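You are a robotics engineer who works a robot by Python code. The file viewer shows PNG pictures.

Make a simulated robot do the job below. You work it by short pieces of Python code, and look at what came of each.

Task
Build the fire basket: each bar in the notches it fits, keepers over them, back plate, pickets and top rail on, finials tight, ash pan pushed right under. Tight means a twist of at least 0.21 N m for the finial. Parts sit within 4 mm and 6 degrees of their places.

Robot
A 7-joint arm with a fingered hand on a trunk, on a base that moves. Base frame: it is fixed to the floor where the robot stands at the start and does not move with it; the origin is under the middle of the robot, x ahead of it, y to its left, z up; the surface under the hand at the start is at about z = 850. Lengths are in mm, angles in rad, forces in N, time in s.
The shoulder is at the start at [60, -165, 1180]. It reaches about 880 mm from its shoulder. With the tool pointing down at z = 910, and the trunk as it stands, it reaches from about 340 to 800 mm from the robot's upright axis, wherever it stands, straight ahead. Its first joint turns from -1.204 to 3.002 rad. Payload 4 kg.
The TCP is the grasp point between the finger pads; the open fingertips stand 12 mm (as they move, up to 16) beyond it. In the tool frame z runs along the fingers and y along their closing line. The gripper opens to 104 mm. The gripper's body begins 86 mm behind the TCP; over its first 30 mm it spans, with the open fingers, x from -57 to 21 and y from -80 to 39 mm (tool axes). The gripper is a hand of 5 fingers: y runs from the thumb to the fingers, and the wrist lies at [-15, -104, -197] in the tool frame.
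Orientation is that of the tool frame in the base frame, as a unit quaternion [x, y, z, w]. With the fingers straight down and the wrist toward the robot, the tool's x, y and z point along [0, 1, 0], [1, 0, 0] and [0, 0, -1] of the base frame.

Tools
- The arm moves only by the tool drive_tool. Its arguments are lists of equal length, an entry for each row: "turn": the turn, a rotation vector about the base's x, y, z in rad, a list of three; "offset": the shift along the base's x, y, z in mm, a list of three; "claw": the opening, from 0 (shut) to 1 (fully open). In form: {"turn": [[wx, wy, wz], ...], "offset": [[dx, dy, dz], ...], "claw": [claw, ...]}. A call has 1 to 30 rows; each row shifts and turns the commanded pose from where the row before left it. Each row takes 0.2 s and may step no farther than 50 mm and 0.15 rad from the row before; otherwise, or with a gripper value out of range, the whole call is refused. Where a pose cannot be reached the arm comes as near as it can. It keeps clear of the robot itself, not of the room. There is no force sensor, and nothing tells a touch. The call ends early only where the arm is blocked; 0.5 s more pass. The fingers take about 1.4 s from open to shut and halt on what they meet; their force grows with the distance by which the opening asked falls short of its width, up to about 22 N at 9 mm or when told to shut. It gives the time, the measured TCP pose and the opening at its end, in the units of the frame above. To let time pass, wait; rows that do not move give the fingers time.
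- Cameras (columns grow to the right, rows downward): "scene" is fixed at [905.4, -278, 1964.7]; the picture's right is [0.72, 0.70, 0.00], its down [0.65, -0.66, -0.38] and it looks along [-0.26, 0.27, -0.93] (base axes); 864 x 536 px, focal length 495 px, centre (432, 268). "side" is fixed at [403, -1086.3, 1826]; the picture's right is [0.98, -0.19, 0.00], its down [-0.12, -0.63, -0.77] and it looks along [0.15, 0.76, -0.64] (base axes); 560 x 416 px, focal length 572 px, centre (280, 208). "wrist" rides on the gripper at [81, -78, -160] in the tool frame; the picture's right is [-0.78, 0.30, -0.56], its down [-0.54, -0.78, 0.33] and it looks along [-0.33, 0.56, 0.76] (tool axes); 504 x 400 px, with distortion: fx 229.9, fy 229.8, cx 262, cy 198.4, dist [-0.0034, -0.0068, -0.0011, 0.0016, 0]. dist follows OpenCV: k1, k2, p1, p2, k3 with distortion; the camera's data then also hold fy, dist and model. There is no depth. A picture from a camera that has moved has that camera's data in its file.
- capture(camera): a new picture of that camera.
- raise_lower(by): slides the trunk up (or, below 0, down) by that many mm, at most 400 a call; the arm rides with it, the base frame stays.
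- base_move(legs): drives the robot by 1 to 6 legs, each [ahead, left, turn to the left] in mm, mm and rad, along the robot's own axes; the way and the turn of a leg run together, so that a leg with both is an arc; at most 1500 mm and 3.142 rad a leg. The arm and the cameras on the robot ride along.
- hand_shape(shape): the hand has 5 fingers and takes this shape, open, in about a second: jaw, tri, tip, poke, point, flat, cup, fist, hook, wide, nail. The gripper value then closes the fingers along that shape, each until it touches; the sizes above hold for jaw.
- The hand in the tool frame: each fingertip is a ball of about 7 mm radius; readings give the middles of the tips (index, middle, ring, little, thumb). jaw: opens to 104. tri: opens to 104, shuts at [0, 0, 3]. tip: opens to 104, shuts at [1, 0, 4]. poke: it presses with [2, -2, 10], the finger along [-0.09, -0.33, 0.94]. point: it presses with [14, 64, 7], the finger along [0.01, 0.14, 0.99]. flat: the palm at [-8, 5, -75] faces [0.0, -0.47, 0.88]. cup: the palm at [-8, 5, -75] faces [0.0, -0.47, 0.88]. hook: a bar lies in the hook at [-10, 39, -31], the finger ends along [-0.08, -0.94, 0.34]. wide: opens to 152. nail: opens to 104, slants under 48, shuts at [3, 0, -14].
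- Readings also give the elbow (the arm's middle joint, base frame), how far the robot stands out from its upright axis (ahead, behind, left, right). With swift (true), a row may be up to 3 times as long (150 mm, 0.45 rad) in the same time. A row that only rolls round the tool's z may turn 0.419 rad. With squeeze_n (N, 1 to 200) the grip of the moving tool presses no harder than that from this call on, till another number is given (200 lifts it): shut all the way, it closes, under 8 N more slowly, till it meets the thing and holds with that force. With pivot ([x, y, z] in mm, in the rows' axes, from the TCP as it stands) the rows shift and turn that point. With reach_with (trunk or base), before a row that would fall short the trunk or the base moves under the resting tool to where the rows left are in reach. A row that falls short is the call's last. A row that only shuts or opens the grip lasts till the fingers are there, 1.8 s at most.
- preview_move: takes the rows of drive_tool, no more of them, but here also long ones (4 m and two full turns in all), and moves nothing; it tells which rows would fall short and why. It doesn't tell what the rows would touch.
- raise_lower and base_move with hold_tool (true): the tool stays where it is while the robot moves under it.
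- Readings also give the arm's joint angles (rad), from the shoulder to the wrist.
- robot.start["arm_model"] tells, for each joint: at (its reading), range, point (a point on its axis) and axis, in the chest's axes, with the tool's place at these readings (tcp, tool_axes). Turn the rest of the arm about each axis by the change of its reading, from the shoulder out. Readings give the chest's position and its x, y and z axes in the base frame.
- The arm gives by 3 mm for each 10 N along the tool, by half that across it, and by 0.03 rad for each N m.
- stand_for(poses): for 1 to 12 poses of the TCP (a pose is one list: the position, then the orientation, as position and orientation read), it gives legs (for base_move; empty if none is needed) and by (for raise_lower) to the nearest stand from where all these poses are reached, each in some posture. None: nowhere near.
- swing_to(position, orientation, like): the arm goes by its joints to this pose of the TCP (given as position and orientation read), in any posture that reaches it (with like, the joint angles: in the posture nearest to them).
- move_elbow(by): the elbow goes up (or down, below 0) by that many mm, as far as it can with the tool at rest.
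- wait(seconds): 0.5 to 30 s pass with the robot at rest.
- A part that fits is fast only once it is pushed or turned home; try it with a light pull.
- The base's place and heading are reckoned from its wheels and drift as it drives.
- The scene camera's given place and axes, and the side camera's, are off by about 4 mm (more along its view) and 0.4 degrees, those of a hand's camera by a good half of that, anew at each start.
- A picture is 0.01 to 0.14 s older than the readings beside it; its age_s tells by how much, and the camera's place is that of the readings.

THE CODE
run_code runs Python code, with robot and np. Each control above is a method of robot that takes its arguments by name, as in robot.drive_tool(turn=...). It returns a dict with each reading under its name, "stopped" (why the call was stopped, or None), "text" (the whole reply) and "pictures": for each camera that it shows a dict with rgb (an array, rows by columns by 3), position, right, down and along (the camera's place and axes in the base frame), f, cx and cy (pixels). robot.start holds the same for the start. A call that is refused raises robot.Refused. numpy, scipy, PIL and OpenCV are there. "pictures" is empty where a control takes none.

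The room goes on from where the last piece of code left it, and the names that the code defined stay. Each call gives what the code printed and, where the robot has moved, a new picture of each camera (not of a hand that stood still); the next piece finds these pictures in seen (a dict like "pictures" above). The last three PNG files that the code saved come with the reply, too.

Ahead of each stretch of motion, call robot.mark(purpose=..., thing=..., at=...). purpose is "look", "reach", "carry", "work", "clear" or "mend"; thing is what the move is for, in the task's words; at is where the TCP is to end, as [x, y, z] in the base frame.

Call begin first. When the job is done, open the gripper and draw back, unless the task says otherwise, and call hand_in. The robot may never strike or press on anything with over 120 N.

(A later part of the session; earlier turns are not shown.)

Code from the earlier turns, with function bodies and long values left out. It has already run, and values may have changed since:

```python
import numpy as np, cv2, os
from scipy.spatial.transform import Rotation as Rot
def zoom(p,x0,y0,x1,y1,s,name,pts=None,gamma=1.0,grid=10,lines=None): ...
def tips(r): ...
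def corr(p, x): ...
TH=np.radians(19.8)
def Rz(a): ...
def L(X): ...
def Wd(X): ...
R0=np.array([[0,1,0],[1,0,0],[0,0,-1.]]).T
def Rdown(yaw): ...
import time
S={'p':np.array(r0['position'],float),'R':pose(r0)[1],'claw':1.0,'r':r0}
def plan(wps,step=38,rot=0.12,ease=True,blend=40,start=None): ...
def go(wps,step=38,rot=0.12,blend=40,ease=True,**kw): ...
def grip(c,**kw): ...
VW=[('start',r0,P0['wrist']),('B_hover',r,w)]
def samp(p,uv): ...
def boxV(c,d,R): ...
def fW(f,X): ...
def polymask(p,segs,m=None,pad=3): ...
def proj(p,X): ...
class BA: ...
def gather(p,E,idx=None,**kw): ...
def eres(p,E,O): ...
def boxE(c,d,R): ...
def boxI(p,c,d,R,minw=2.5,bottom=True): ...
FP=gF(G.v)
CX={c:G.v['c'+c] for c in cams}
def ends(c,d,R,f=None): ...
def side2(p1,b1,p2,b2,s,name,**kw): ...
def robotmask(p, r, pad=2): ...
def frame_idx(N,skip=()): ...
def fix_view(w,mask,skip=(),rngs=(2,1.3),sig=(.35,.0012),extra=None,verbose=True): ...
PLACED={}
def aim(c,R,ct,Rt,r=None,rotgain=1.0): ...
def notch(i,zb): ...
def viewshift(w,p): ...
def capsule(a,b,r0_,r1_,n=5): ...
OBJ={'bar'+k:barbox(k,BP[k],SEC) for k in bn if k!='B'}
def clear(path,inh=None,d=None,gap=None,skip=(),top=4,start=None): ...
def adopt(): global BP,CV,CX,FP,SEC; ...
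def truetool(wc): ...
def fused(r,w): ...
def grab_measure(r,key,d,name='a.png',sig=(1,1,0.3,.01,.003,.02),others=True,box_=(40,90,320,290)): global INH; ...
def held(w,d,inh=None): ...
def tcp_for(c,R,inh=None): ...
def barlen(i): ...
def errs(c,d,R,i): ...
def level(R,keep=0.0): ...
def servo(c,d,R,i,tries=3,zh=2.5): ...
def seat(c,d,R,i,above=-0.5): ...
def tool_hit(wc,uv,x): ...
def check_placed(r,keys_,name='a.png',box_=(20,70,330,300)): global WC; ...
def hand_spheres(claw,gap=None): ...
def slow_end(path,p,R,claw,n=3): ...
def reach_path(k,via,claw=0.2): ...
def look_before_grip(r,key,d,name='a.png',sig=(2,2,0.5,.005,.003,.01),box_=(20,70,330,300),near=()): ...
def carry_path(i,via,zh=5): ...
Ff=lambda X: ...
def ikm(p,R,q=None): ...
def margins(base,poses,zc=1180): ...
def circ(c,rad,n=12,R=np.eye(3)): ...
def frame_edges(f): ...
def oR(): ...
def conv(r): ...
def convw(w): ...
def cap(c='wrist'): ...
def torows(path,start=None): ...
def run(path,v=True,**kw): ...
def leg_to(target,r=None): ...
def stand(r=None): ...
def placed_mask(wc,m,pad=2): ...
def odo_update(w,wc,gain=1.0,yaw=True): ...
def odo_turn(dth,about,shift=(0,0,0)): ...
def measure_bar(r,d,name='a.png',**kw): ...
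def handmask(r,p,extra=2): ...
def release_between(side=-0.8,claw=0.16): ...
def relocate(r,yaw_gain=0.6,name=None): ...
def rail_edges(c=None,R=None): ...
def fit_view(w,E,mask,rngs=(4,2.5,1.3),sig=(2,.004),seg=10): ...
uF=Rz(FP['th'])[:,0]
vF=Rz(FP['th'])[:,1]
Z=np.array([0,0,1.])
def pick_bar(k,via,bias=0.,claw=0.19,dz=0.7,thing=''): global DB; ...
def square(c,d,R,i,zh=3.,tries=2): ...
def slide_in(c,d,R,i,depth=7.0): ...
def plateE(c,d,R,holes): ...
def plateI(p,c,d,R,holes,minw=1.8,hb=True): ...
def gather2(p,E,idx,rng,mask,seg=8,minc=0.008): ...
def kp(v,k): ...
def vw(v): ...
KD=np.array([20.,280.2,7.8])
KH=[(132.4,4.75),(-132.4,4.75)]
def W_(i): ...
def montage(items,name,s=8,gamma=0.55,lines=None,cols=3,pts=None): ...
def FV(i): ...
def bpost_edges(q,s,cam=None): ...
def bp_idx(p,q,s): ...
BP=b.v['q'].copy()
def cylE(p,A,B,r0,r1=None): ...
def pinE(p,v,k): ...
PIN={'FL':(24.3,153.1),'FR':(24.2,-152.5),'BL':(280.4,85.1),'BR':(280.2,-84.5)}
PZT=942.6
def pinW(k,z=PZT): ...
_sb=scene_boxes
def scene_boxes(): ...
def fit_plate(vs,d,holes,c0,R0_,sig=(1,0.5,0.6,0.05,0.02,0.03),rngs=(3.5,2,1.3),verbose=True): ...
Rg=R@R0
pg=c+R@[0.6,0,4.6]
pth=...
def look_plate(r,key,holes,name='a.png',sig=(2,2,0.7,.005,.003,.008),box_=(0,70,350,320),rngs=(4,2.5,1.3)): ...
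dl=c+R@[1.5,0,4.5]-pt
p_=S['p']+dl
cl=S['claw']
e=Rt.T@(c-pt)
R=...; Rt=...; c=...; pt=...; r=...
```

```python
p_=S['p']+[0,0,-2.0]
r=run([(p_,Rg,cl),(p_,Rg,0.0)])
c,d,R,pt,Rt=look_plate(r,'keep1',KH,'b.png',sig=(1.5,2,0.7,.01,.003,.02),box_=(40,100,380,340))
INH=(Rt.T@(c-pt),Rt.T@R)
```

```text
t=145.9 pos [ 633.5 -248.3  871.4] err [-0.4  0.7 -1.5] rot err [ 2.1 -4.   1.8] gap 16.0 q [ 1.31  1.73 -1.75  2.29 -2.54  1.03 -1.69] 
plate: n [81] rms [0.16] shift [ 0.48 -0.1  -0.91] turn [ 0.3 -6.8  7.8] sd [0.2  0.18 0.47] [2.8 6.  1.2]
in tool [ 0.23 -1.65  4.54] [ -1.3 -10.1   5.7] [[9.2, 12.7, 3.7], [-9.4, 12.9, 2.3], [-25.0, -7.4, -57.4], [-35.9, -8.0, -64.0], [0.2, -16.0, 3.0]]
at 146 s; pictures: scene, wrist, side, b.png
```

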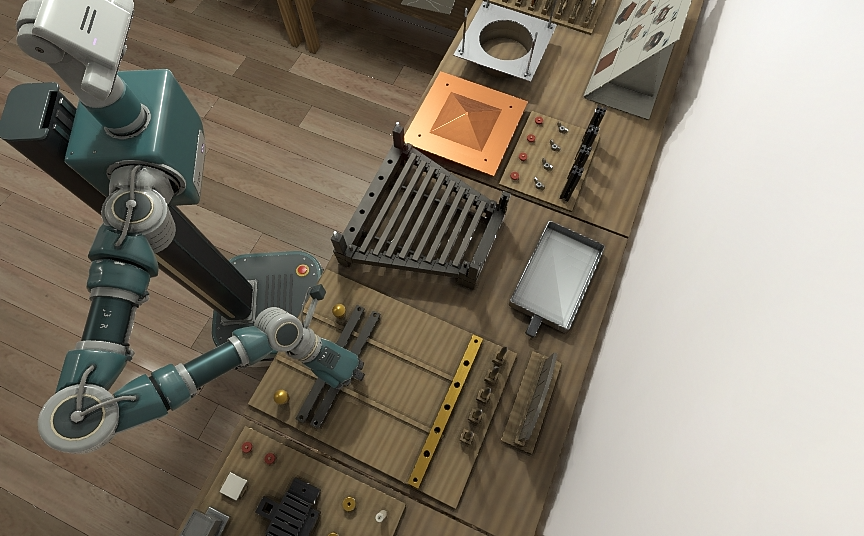

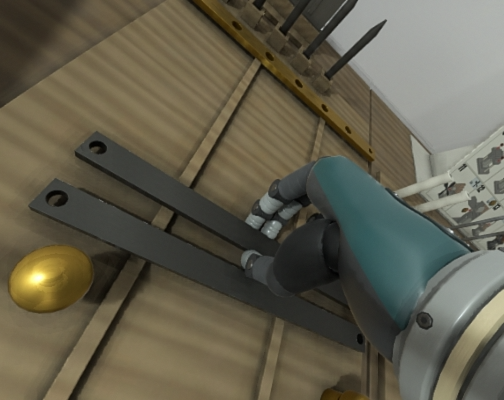

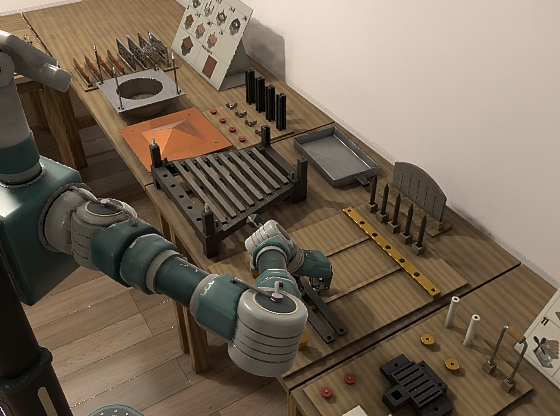

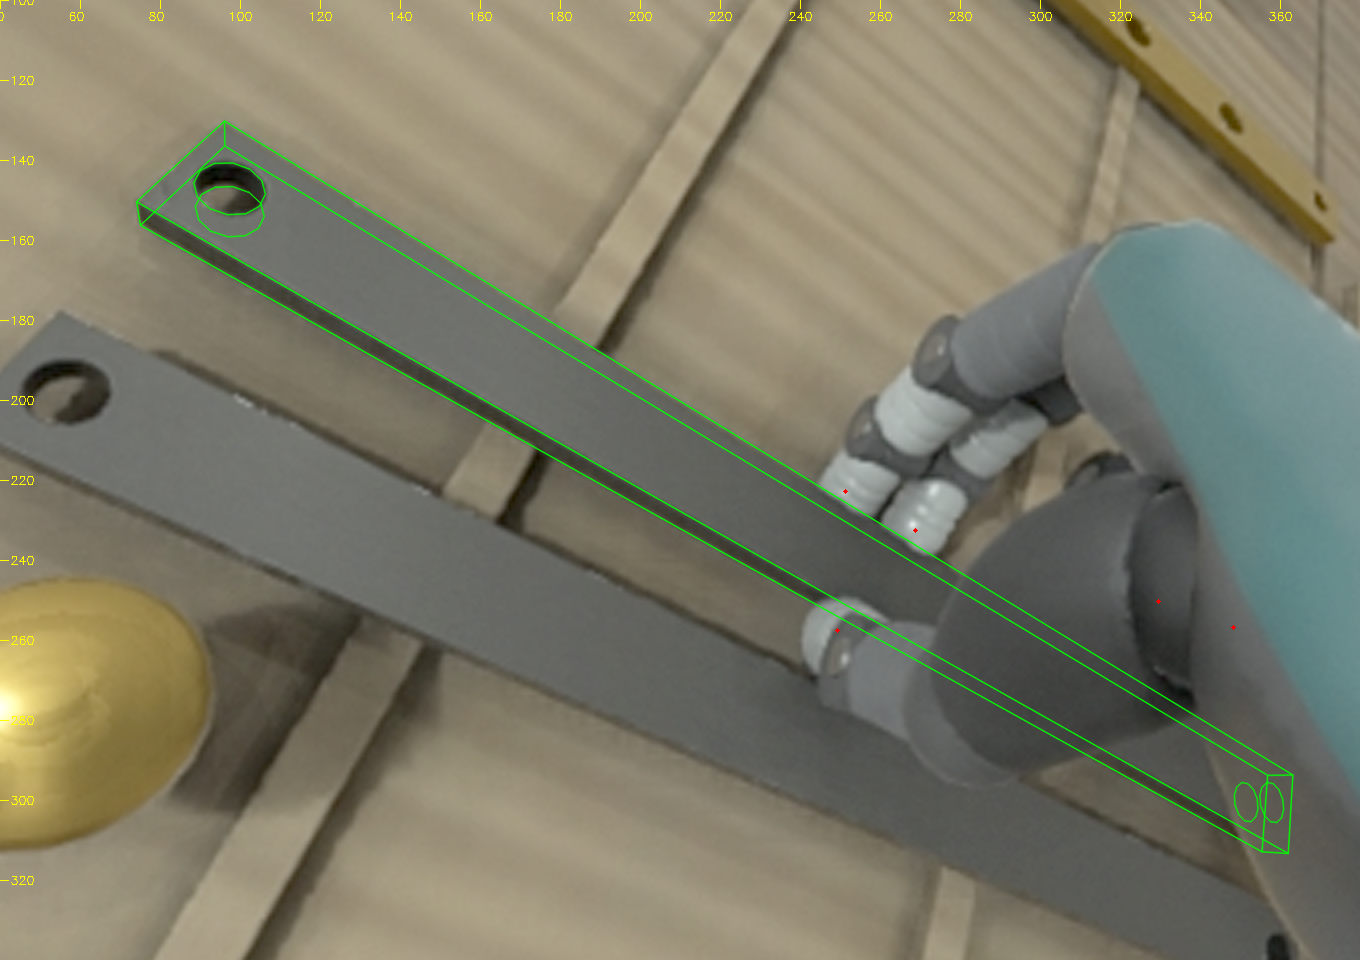

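```python
def kpins(side): return (pinW('BR'),pinW('FR')) if side<0 else (pinW('FL'),pinW('BL'))   # (end seen by the wrist camera, far end)
def kpose(side,zn,zf,dyaw=0.,roll=0.):
    A,B=kpins(side); A=A.copy(); B=B.copy(); A[2]=zn; B[2]=zf
    y=(A-B)/np.linalg.norm(A-B); x=np.cross(y,Z); x/=np.linalg.norm(x); R=Rz(dyaw)@np.c_[x,y,np.cross(x,y)]@Rot.from_rotvec([0,roll,0]).as_matrix()
    return (A+B)/2+R[:,2]*KD[2]/2,R
K1=OBJ.pop('keep1')
ck,Rk=kpose(-1,PZT+5,PZT+9); pe,Re=tcp_for(ck,Rk); yk=Rot.from_matrix(Re@R0.T).as_rotvec()[2]; print(np.degrees(yk-FP['th']),L(pe))
wps=[(S['p']+[0,0,70],None,0),(Wd([535,-370,975]),Rdown(TH-0.30),0),(Wd([540,-250,975]),Rdown(TH-0.75),0),(pe+Wd([0,-12,12]),Rz(0.2)@Re,0),(pe+[0,0,4],Rz(0.03)@Re,0)]
pth=[(S['p']+[0,0,6],S['R'],0)]; st=dict(p=pth[0][0],R=S['R'],claw=0)
pth+=slow_end(plan(wps,step=34,rot=0.11,blend=45,start=st),pe,Re,0,2)
clear(pth,INH,KD,gap=16,top=7,skip=('keep2',)); print(len(pth))
print(margins(stand(),[('',p,R_) for p,R_,_ in pth[::2]]+[('',pe,Re)],1182).round(2))
```

```text
-75.45358876409921 [ 531.40148495 -176.31584771  958.02385102]
clear: held-bpostR 3.4@16, held-postR 3.6@16, held-pinBR 5.0@17, held-pinFR 9.0@17, hand-table 13.9@0, held-table 16.2@0, held-studR 22.7@14 of 18
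18
[0.24 0.19 0.21 0.3  0.38 0.36 0.34 0.32 0.32 0.32]
at 146 s; pictures: none, as the robot has not moved
```

```python
BARK=[k for k in 'ABCDEFGH']
BOFF={k:np.zeros(3) for k in BARK}
def barp(k,x):
    c,d,R=PLACED[k]; return c+uF*x[0]+vF*x[1],d,Rz(x[2]/100)@R
def pinE2(p,k):
    return np.r_[cylE(p,pinW(k,926),pinW(k,PZT-1.5),4.0),circ(pinW(k),3.15,6)]
def static_edges(p):
    E,N=frame_edges(FP); E=[E[frame_idx(N,())]]
    for s in (1,-1): E.append(bpost_edges(BP,s)[bp_idx(p,BP,s)])
    return np.concatenate(E)
def joint_fit(r,w,d,holes,c0,R0_,inhand=True,sig=(1,0.6,0.6,0.05,0.02,0.03),vsig=(.8,.002),rngs=(3,2,1.3,1.3),fixed=True,pins=True,more=None,hm=None,verbose=True):
    hm=handmask(r,w) if hm is None else hm; b=BA(); b.add('n',np.zeros(6),[vsig[0]]*3+[vsig[1]]*3)
    b.add('t',np.zeros(3),[sig[1],sig[0],sig[2]]); b.add('r',np.zeros(3),[sig[4],sig[3],sig[5]])
    b.add('bars',np.concatenate([BOFF[k] for k in BARK]),[0.7,0.7,0.5]*8)
    view=lambda v:corr(w,CX['wrist']+v['n'])
    def pz(v):
        c,R=c0,R0_
        if inhand: pm,Rm=truetool(view(v)); c,R=pm+Rm@c0,Rm@R0_
        return c+R@v['t'],d,R@Rot.from_rotvec(v['r']).as_matrix(),holes
    def barsE(v): return np.concatenate([boxE(*barp(k,v['bars'][3*i:3*i+3])) for i,k in enumerate(BARK)])
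    fx=[]
    if fixed:
        for cn in ('scene','side'):
            p=corr(cap(cn)[0],CX[cn]); fx.append((p,robotmask(p,r)))
    for it,rng in enumerate(rngs):
        p=view(b.v); mk=polymask(p,boxV(*pz(b.v)[:3]),hm,2)
        for k,b_ in PLACED.items():
            if k not in BARK: mk=polymask(p,boxV(*b_),mk,2)
        mb=mk
        for k in BARK: mb=polymask(p,boxV(*PLACED[k]),mb,2)
        E1=static_edges(p); O1=gather(p,E1,rng=rng,seg=9,mask=mb)
        E2=np.concatenate([pinE2(p,k) for k in PIN]) if pins else E1[:0]
        if more is not None: E2=np.r_[E2,more(p)]
        O2=gather(p,E2,rng=min(rng,2),seg=5,mask=mk,trim=0.1,minc=0.008)
        idx=[12*i+j for i,k in enumerate(BARK) for j in boxI(p,*PLACED[k],bottom=False)]
        O3=gather(p,barsE(b.v),idx,rng=rng,seg=25,mask=mk)
        O4=gather2(p,plateE(*pz(b.v)),plateI(p,*pz(b.v),hb=it>0),rng+0.5*(it==0),hm)
        Of=[gather2(q,plateE(*pz(b.v)),plateI(q,*pz(b.v)),1.2,m,minc=0.02) if it else np.zeros((0,7)) for q,m in fx]
        def fun(v):
            p=view(v); Ek=plateE(*pz(v))
            return [eres(p,E1,O1)/0.4,eres(p,E2,O2)/0.35,eres(p,barsE(v),O3)/0.4,eres(p,Ek,O4)/0.3]+[eres(q,Ek,O)/0.4 for (q,m),O in zip(fx,Of)]
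        b.solve(fun,nfev=6)
    rs=fun(b.v)
    if verbose: print('n',[len(x) for x in rs],'rms',[round(float(np.sqrt(np.mean(x**2))),1) for x in rs if len(x)],'view',np.round(b.v['n'][:3],2),np.round(b.v['n'][3:]*1000,1),'\n shift',np.round(b.v['t'],2),'turn',np.round(b.v['r']*1000,1),'sd',np.round(b.sd['t'],2),np.round(b.sd['r']*1000,1),np.round(b.sd['n'][:3],2))
    return (*pz(b.v)[:3],view(b.v),np.r_[E1,E2],b)
def kerr(c,R,side):
    A,B=kpins(side); y=(A-B)/np.linalg.norm(A-B); x=np.cross(y,Z); M=np.c_[x,y,Z]
    return np.array([M.T@(c+R@[0,s*KH[0][0],-KD[2]/2]-P) for s,P in((1,A),(-1,B))])
def measure_keeper(side,name='a.png',box_=(30,70,380,340),upd=False,**kw):
    global WC,INH
    time.sleep(0.6); r=S['r']; w,_=cap(); w=fused(r,w); VW.append(('k',r,w))
    c,d,R,WC,E,b=joint_fit(r,w,KD,KH,*INH,**kw); e=kerr(c,R,side)
    if upd: pm,Rm=truetool(WC); INH=(Rm.T@(c-pm),Rm.T@R)
    print('hole-pin (across,along,up): near',np.round(e[0],2),'far',np.round(e[1],2),'roll %.0f'%(-R[2,0]*1000),'chest',r['chest position'])
    zoom(WC,*box_,4,name,gamma=0.6,grid=20,lines=[x for x in E if (x[0]-WC['position'])@WC['along']>30]+list(plateE(c,d,R,KH)))
    u,v=proj(WC,kpins(side)[0])[0]; zoom(WC,u-35,v-35,u+35,v+35,12,'b.png',gamma=0.6,grid=20,pts=[kpins(side)[0]])
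    return c,R,e
robot.mark(purpose='carry',thing='first keeper onto its pins',at=pe.tolist())
r=run(pth)
c,Rk,e=measure_keeper(-1,upd=True,rngs=(4,2.5,1.5,1.3))
```

```text
t=150.0 pos [558.9  14.7 957.8] err [-0.8  0.6 -0.2] rot err [-3.1 -1.2 -4.8] gap 13.6 q [ 1.83  0.48 -2.03  1.59 -1.52  1.86 -0.32] 
n [55, 0, 154, 47, 6, 5] rms [0.9, 0.6, 2.4, 1.5, 1.0] view [ 0.71 -0.48  0.19] [ 0.8  2.8 -0.7] 
 shift [ 1.8  -0.16  0.21] turn [-17.1 -16.4  -7.3] sd [0.17 0.21 0.35] [ 3.5 12.4  1.7] [0.29 0.32 0.17]
hole-pin (across,along,up): near [ 3.5  -2.15  2.13] far [ 0.21 -1.86 12.12] roll -22 chest [90.2, -269.8, 1184.7]
at 150 s; pictures: scene, wrist, side, a.png, b.png
```

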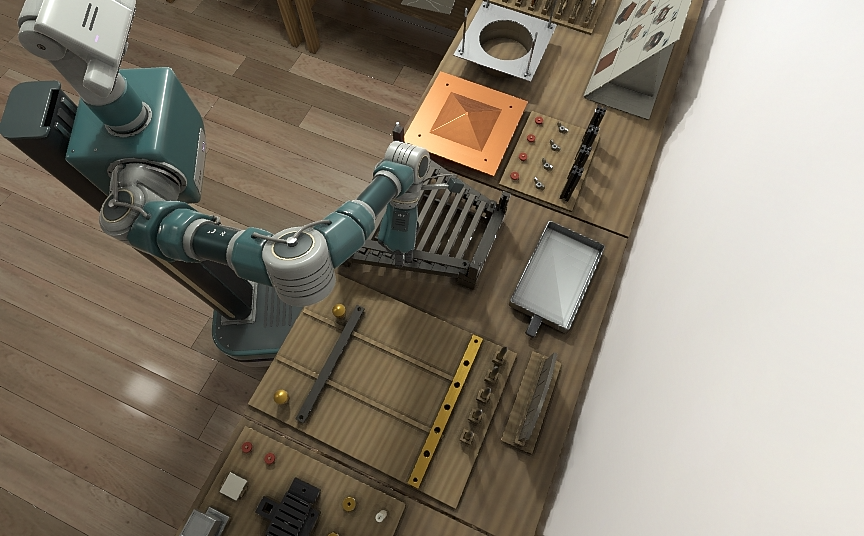

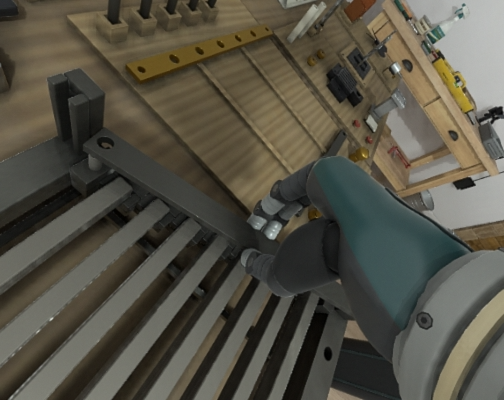

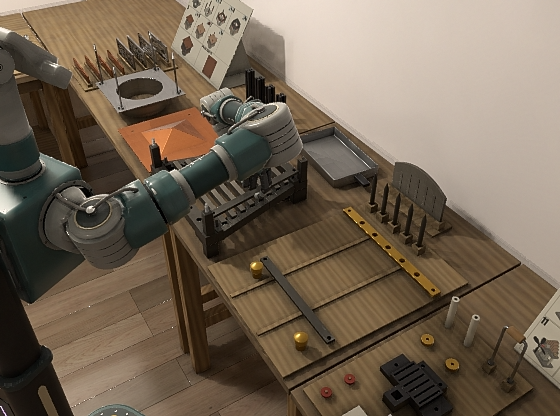

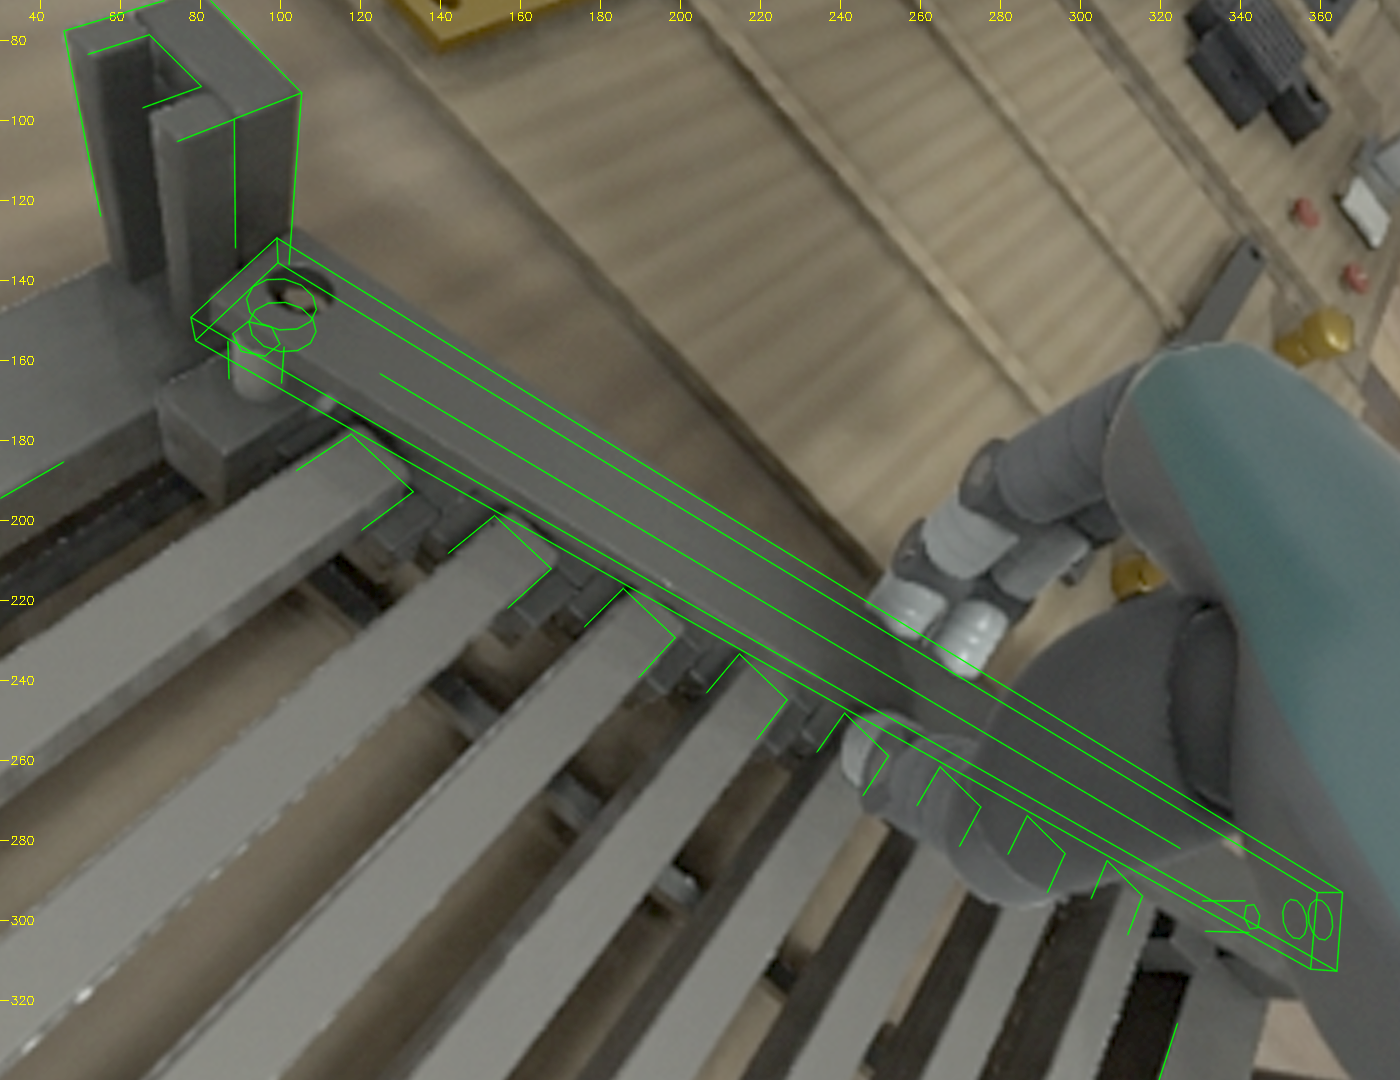

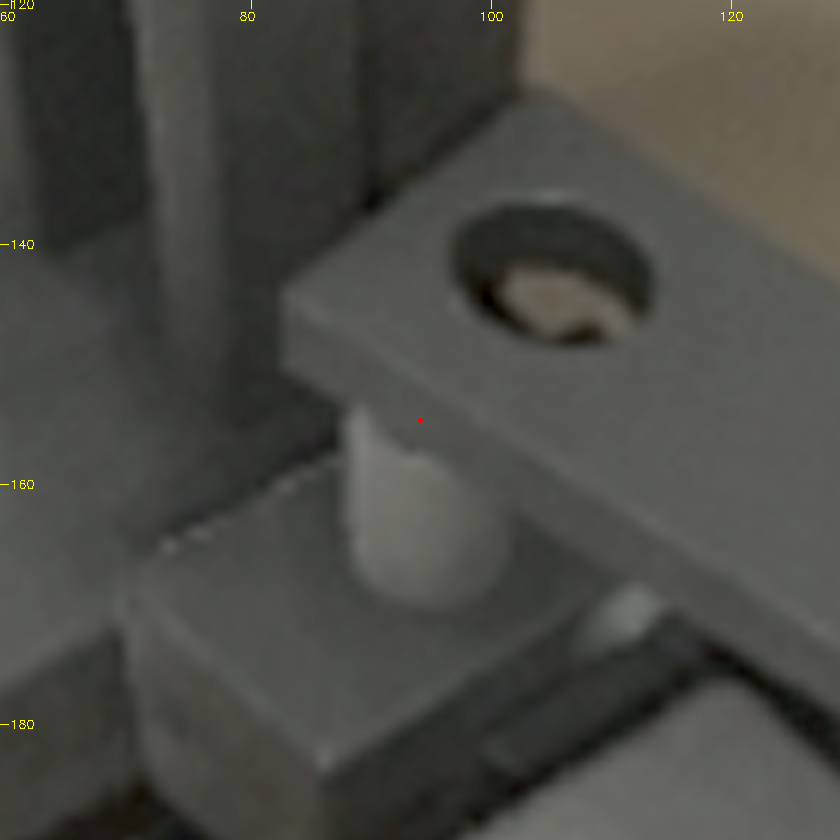

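```python
def escore(p,E,idx,mask,cap_=0.06):
    tot=0; H,Wi=p['rgb'].shape[:2]
    for j in idx:
        A,B=E[j]; ua,ub=proj(p,[A,B]); Lp=np.linalg.norm(ub-ua); n=max(1,int(Lp/3)); uv=proj(p,A+np.outer((np.arange(n)+.5)/n,B-A))
        ok=(uv.min(1)>3)&(uv[:,0]<Wi-4)&(uv[:,1]<H-4); uv=uv[ok]
        if not len(uv): continue
        if mask is not None: uv=uv[~mask[uv[:,1].round().astype(int),uv[:,0].round().astype(int)]]
        if not len(uv): continue
        dd=(ub-ua)/Lp; nr=np.array([-dd[1],dd[0]])
        g=np.linalg.norm(samp(p,uv+0.7*nr)-samp(p,uv-0.7*nr),axis=-1)/1.73
        tot+=np.minimum(g,cap_).sum()*(2.5 if j>=12 else 1)
    return tot
def coarse(p,c,d,R,holes,mask,ax=np.arange(-2,2.1,1),yw=np.arange(-0.05,0.051,0.005),tl=np.arange(-0.04,0.041,0.02),al=(0,)):
    best=[]
    idx=plateI(p,c,d,R,holes,hb=False)
    for a in ax:
        for y in yw:
            for t in tl:
                for l in al:
                    c1=c+R@[a,l,0]; R1=R@Rot.from_rotvec([t,0,y]).as_matrix()
                    best.append((escore(p,plateE(c1,d,R1,holes),idx,mask),a,l,t,y))
    best.sort(reverse=True); print(np.round(best[:3],3).tolist()); _,a,l,t,y=best[0]
    return c+R@[a,l,0],R@Rot.from_rotvec([t,0,y]).as_matrix()
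def pinE2(p,k):
    return np.r_[cylE(p,pinW(k,925),pinW(k,931),4.0),cylE(p,pinW(k,931),pinW(k,PZT-1.5),4.0),circ(pinW(k),3.15,6),circ(pinW(k,924),4.0,8)[[j for j in range(8) if (circ(pinW(k,924),4.0,8)[j].mean(0)-pinW(k,924))[:2]@(p['position']-pinW(k))[:2]/np.linalg.norm((p['position']-pinW(k))[:2])>1.5]]]
print(S['r']['fingertips'])
_,r,w=VW[-1]; pm,Rm=truetool(WC); c0,R0_=pm+Rm@np.array([0.23,-1.65,4.54]),Rm@R0.T
R0_=Rm@INH[1]; c0=pm+Rm@INH[0]
t0=time.time(); c1,R1=coarse(WC,c0,KD,R0_,KH,handmask(r,w),ax=np.arange(-2,2.1,1.)); print(time.time()-t0)
INH=(Rm.T@(c1-pm),Rm.T@R1)
c,Rk,e=measure_keeper(-1,upd=True,rngs=(2.5,1.8,1.3,1.3)); print(np.round(INH[0],2),np.round(Rot.from_matrix(R0@INH[1]).as_rotvec()*1000,1))
```

```text
[[6.8, 15.0, 4.1], [-9.4, 12.9, 2.3], [-24.8, -3.9, -66.9], [-36.6, -6.7, -70.0], [0.2, -15.8, 1.9]]
[[6.855, -2.0, 0.0, 0.0, -0.045], [6.737, -1.0, 0.0, -0.02, -0.045], [6.698, -1.0, 0.0, 0.0, -0.035]]
2.066011667251587
n [54, 4, 149, 78, 6, 7] rms [0.9, 2.2, 0.6, 1.1, 1.1, 0.9] view [ 0.91 -0.12 -0.01] [0.5 2.  0.5] 
 shift [ 0.35 -0.37  0.2 ] turn [ 0.4 30.8  4.7] sd [0.13 0.19 0.29] [2.9 7.9 1.3] [0.29 0.32 0.17]
hole-pin (across,along,up): near [ 6.69 -2.8   2.67] far [-7.47 -2.18 11.99] roll 8 chest [90.2, -269.8, 1184.7]
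[-0.3  -1.52  4.15] [-16.6   3.9 -42.2]
at 150 s; pictures: a.png, b.png
```

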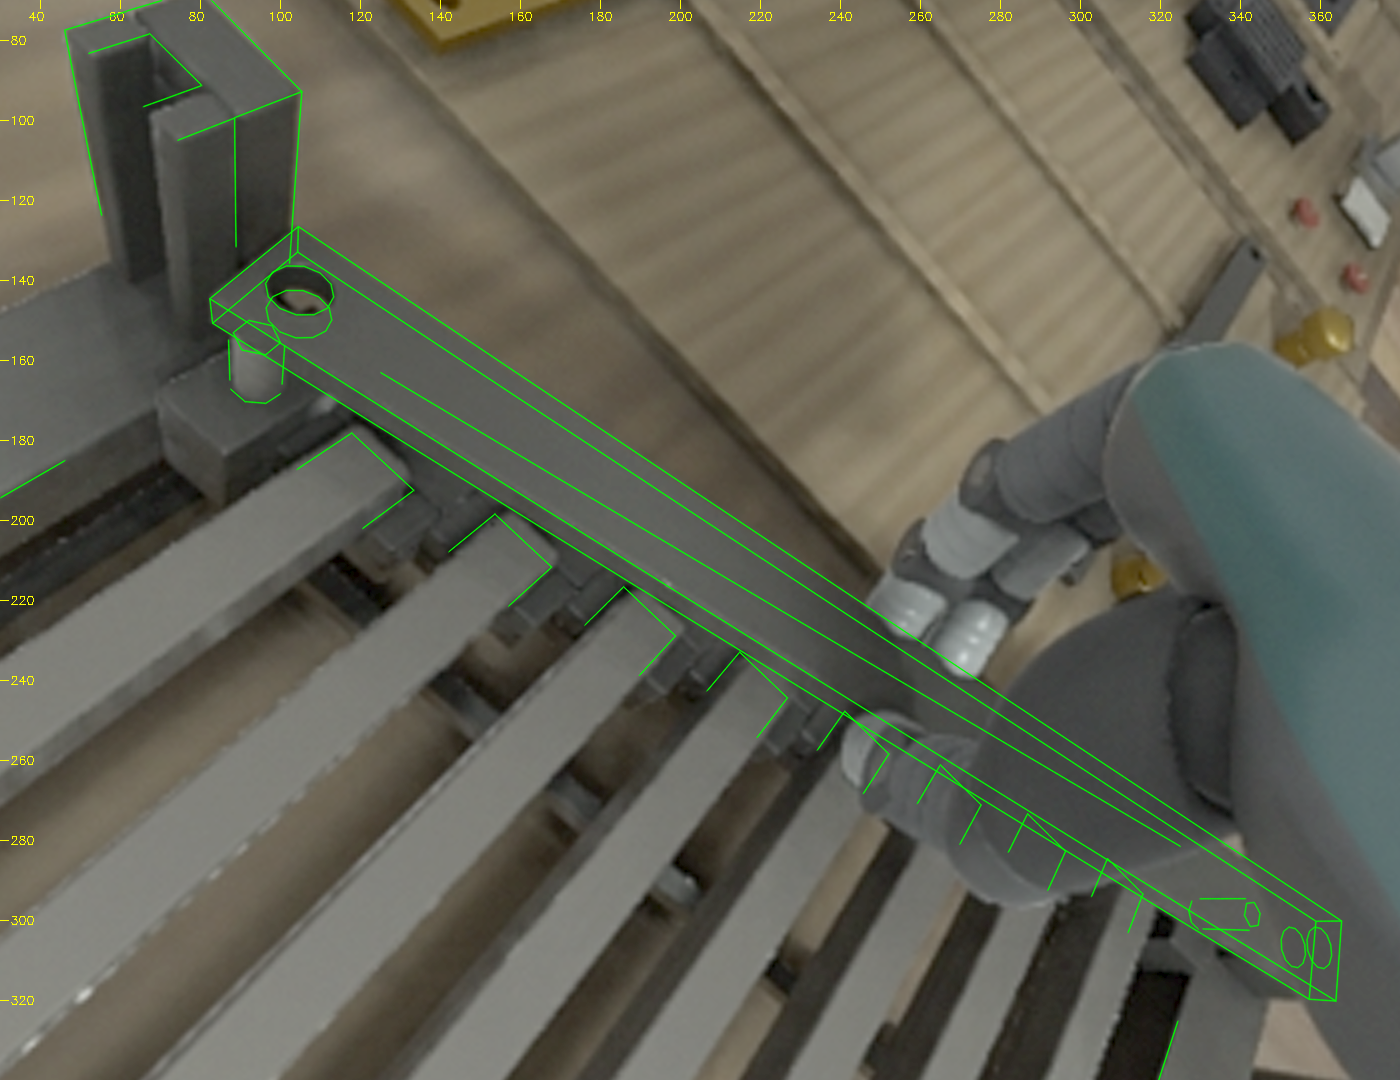

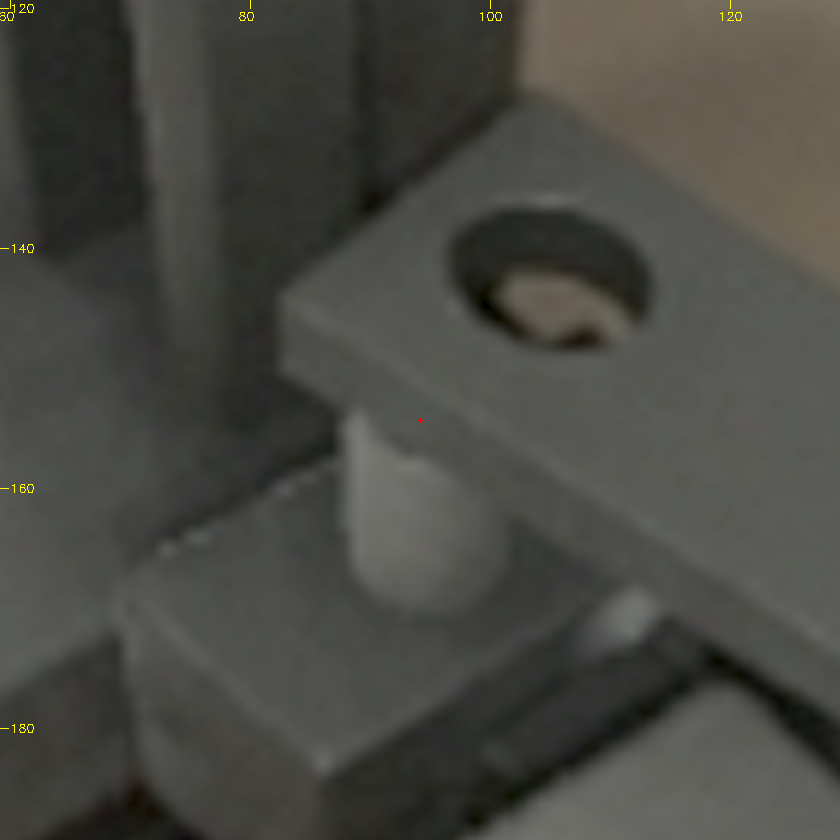

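```python
def kaim(c,Rk,side,zn,zf,off=(0,0),offf=None):
    ct,Rt=kpose(side,PZT+zn,PZT+zf,roll=-Rk[2,0]*0.5)
    return aim(c,Rk,ct,Rt)
p_,R_=kaim(c,Rk,-1,2.5,8.5)
print(np.round(L(p_-S['p']),1),Rot.from_matrix(R_@S['R'].T).as_rotvec().round(3))
r=go([(p_,R_,0)],step=6,rot=0.03)
c,Rk,e=measure_keeper(-1,upd=True,rngs=(2.5,1.8,1.3,1.3)); print(np.round(INH[0],2),np.round(Rot.from_matrix(R0@INH[1]).as_rotvec()*1000,1),r['fingertips'])
```

```text
[ 2.4  0.4 -1.8] [ 0.004 -0.013  0.054]
t=150.9 pos [562.1  15.3 956.1] err [ 0.3 -0.  -0.1] rot err [-2.  -1.9  0.3] gap 13.6 q [ 1.88  0.47 -2.1   1.62 -1.52  1.79 -0.35] 
n [54, 0, 148, 78, 2, 5] rms [0.9, 0.6, 1.9, 1.6, 1.9] view [ 0.49  0.13 -0.03] [-0.3  2.6  0.7] 
 shift [-0.55  0.53 -0.65] turn [ -8.5 -19.2   9.3] sd [0.19 0.22 0.39] [4.4 9.5 2. ] [0.29 0.33 0.17]
hole-pin (across,along,up): near [-1.29  1.3   1.06] far [2.05 1.5  8.59] roll -14 chest [90.3, -269.9, 1184.4]
[ 0.24 -2.05  4.8 ] [-25.5 -15.  -32.7] [[6.8, 15.0, 4.1], [-9.4, 12.9, 2.3], [-24.8, -3.9, -66.9], [-36.6, -6.7, -70.0], [0.2, -15.8, 1.9]]
at 151 s; pictures: scene, wrist, side, a.png, b.png
```

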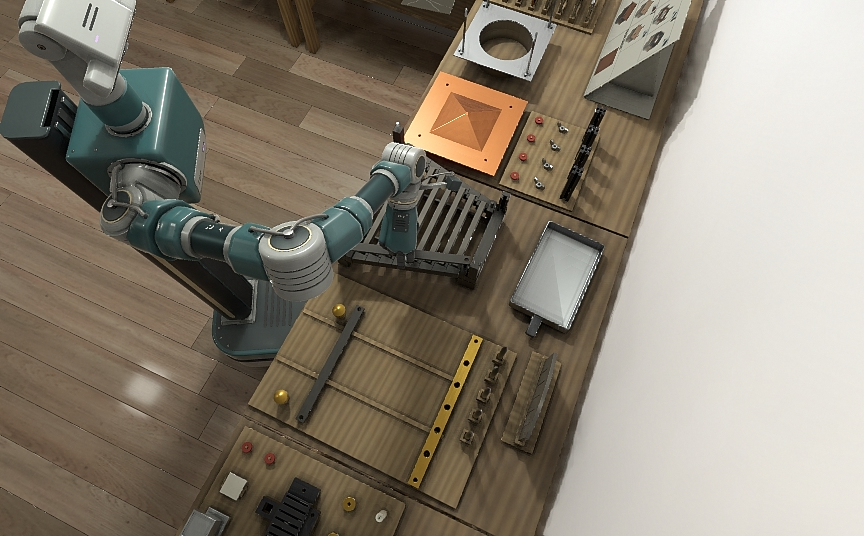

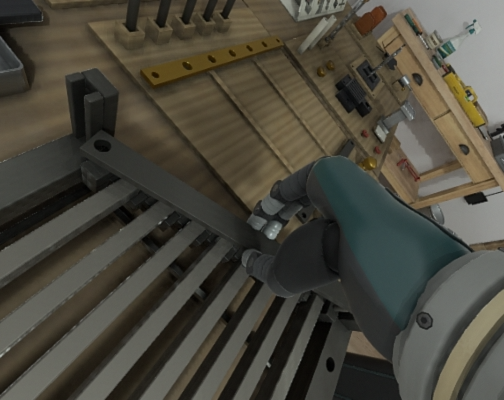

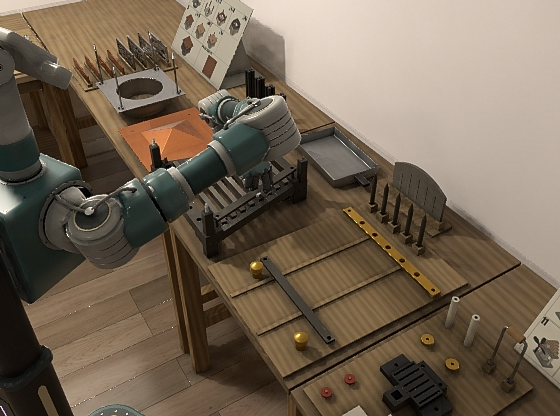

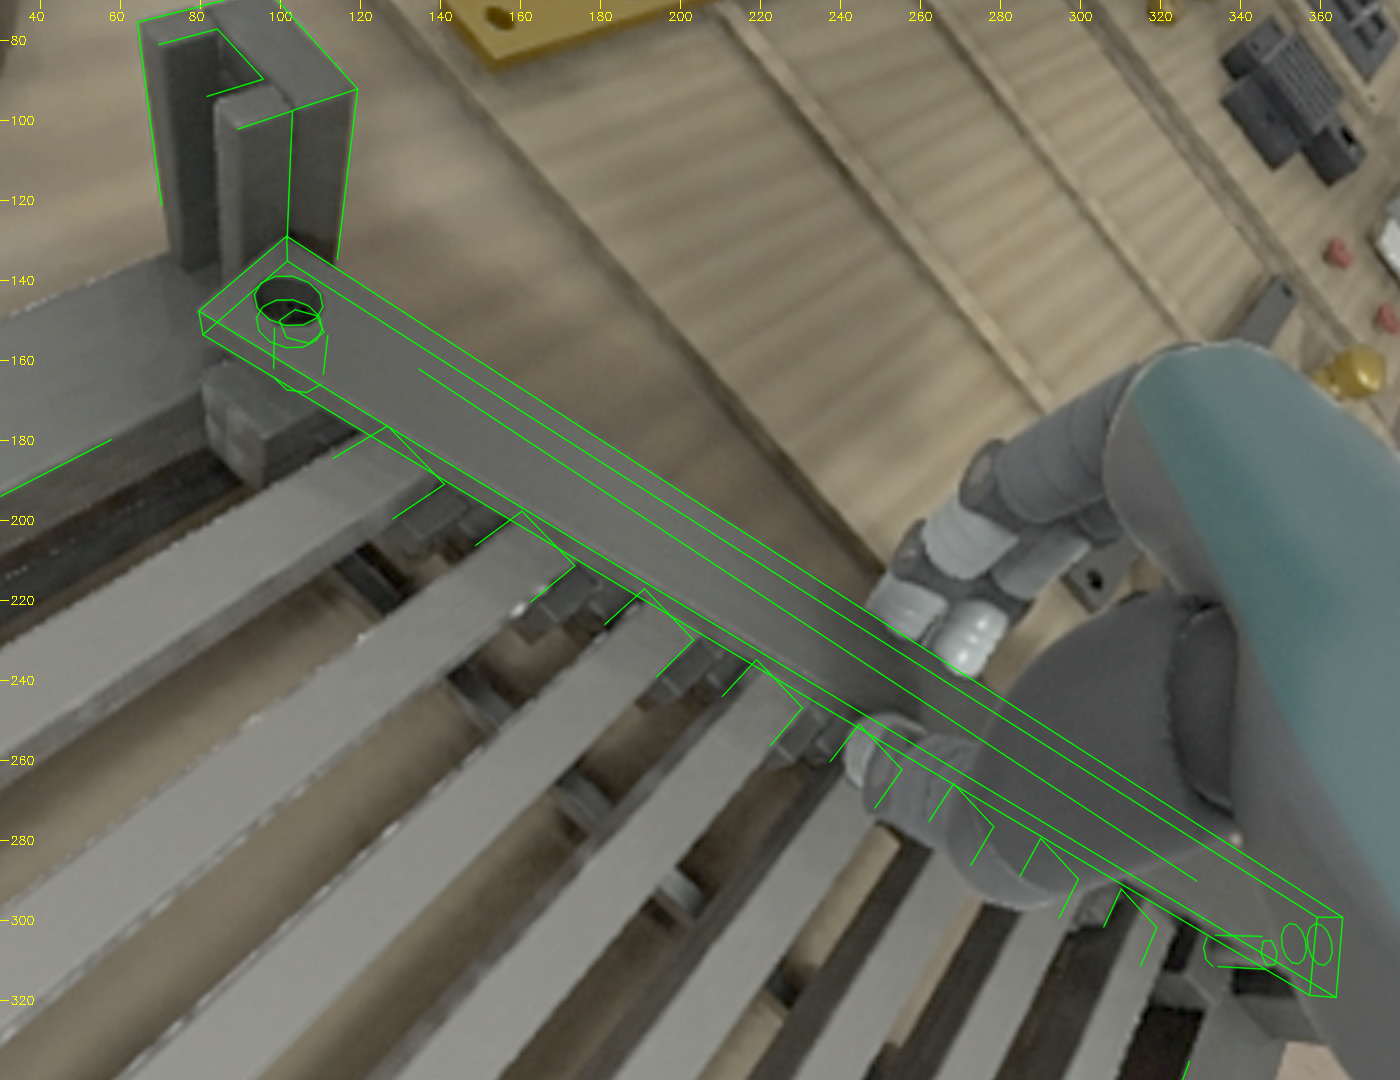

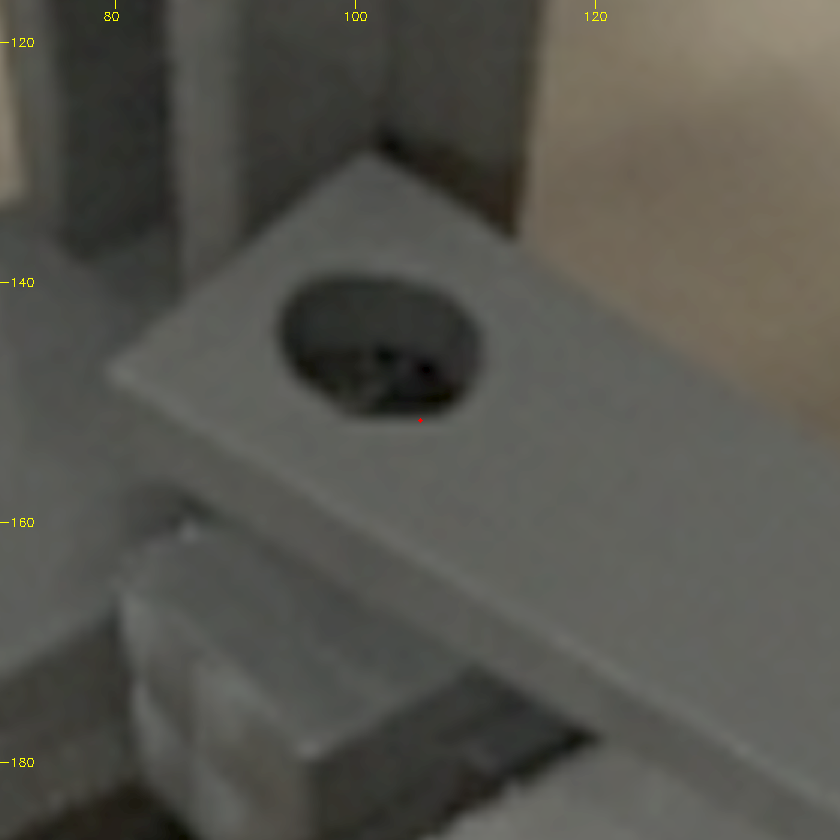

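```python
c,Rk,e=measure_keeper(-1,upd=True,rngs=(1.8,1.3,1.0),fixed=False); print(np.round(INH[0],2),np.round(Rot.from_matrix(R0@INH[1]).as_rotvec()*1000,1))
def stretch(p,bx,s,name,lo=None,hi=None,lines=None,pts=None):
    x0,y0,x1,y1=[int(v) for v in bx]; a=p['rgb'][max(y0,0):y1,max(x0,0):x1].astype(float); lo=np.percentile(a,0.5) if lo is None else lo; hi=np.percentile(a,97) if hi is None else hi
    q=dict(p); q['rgb']=np.clip((p['rgb'].astype(float)-lo)/(hi-lo)*255,0,255).astype(np.uint8); zoom(q,*bx,s,name,gamma=0.7,grid=10,lines=lines,pts=pts)
stretch(WC,(75,120,135,185),16,'b.png',lines=list(plateE(c,KD,Rk,KH))+list(circ(pinW('BR'),4,12)))
stretch(WC,(75,120,135,185),16,'c.png')
```

```text
n [55, 2, 149, 76] rms [0.9, 1.8, 0.6, 0.7] view [ 0.63  0.38 -0.2 ] [-0.4  2.2  2. ] 
 shift [ 0.81 -0.45 -0.17] turn [12.3 10.3 13.2] sd [0.21 0.26 0.5 ] [6.7 8.1 3. ] [0.29 0.33 0.16]
hole-pin (across,along,up): near [-2.45  0.8   2.7 ] far [4.15 0.99 6.74] roll -3 chest [90.3, -269.9, 1184.4]
[-0.25 -1.26  4.95] [-13.1  -4.8 -19.6]
at 151 s; pictures: a.png, b.png, c.png
```

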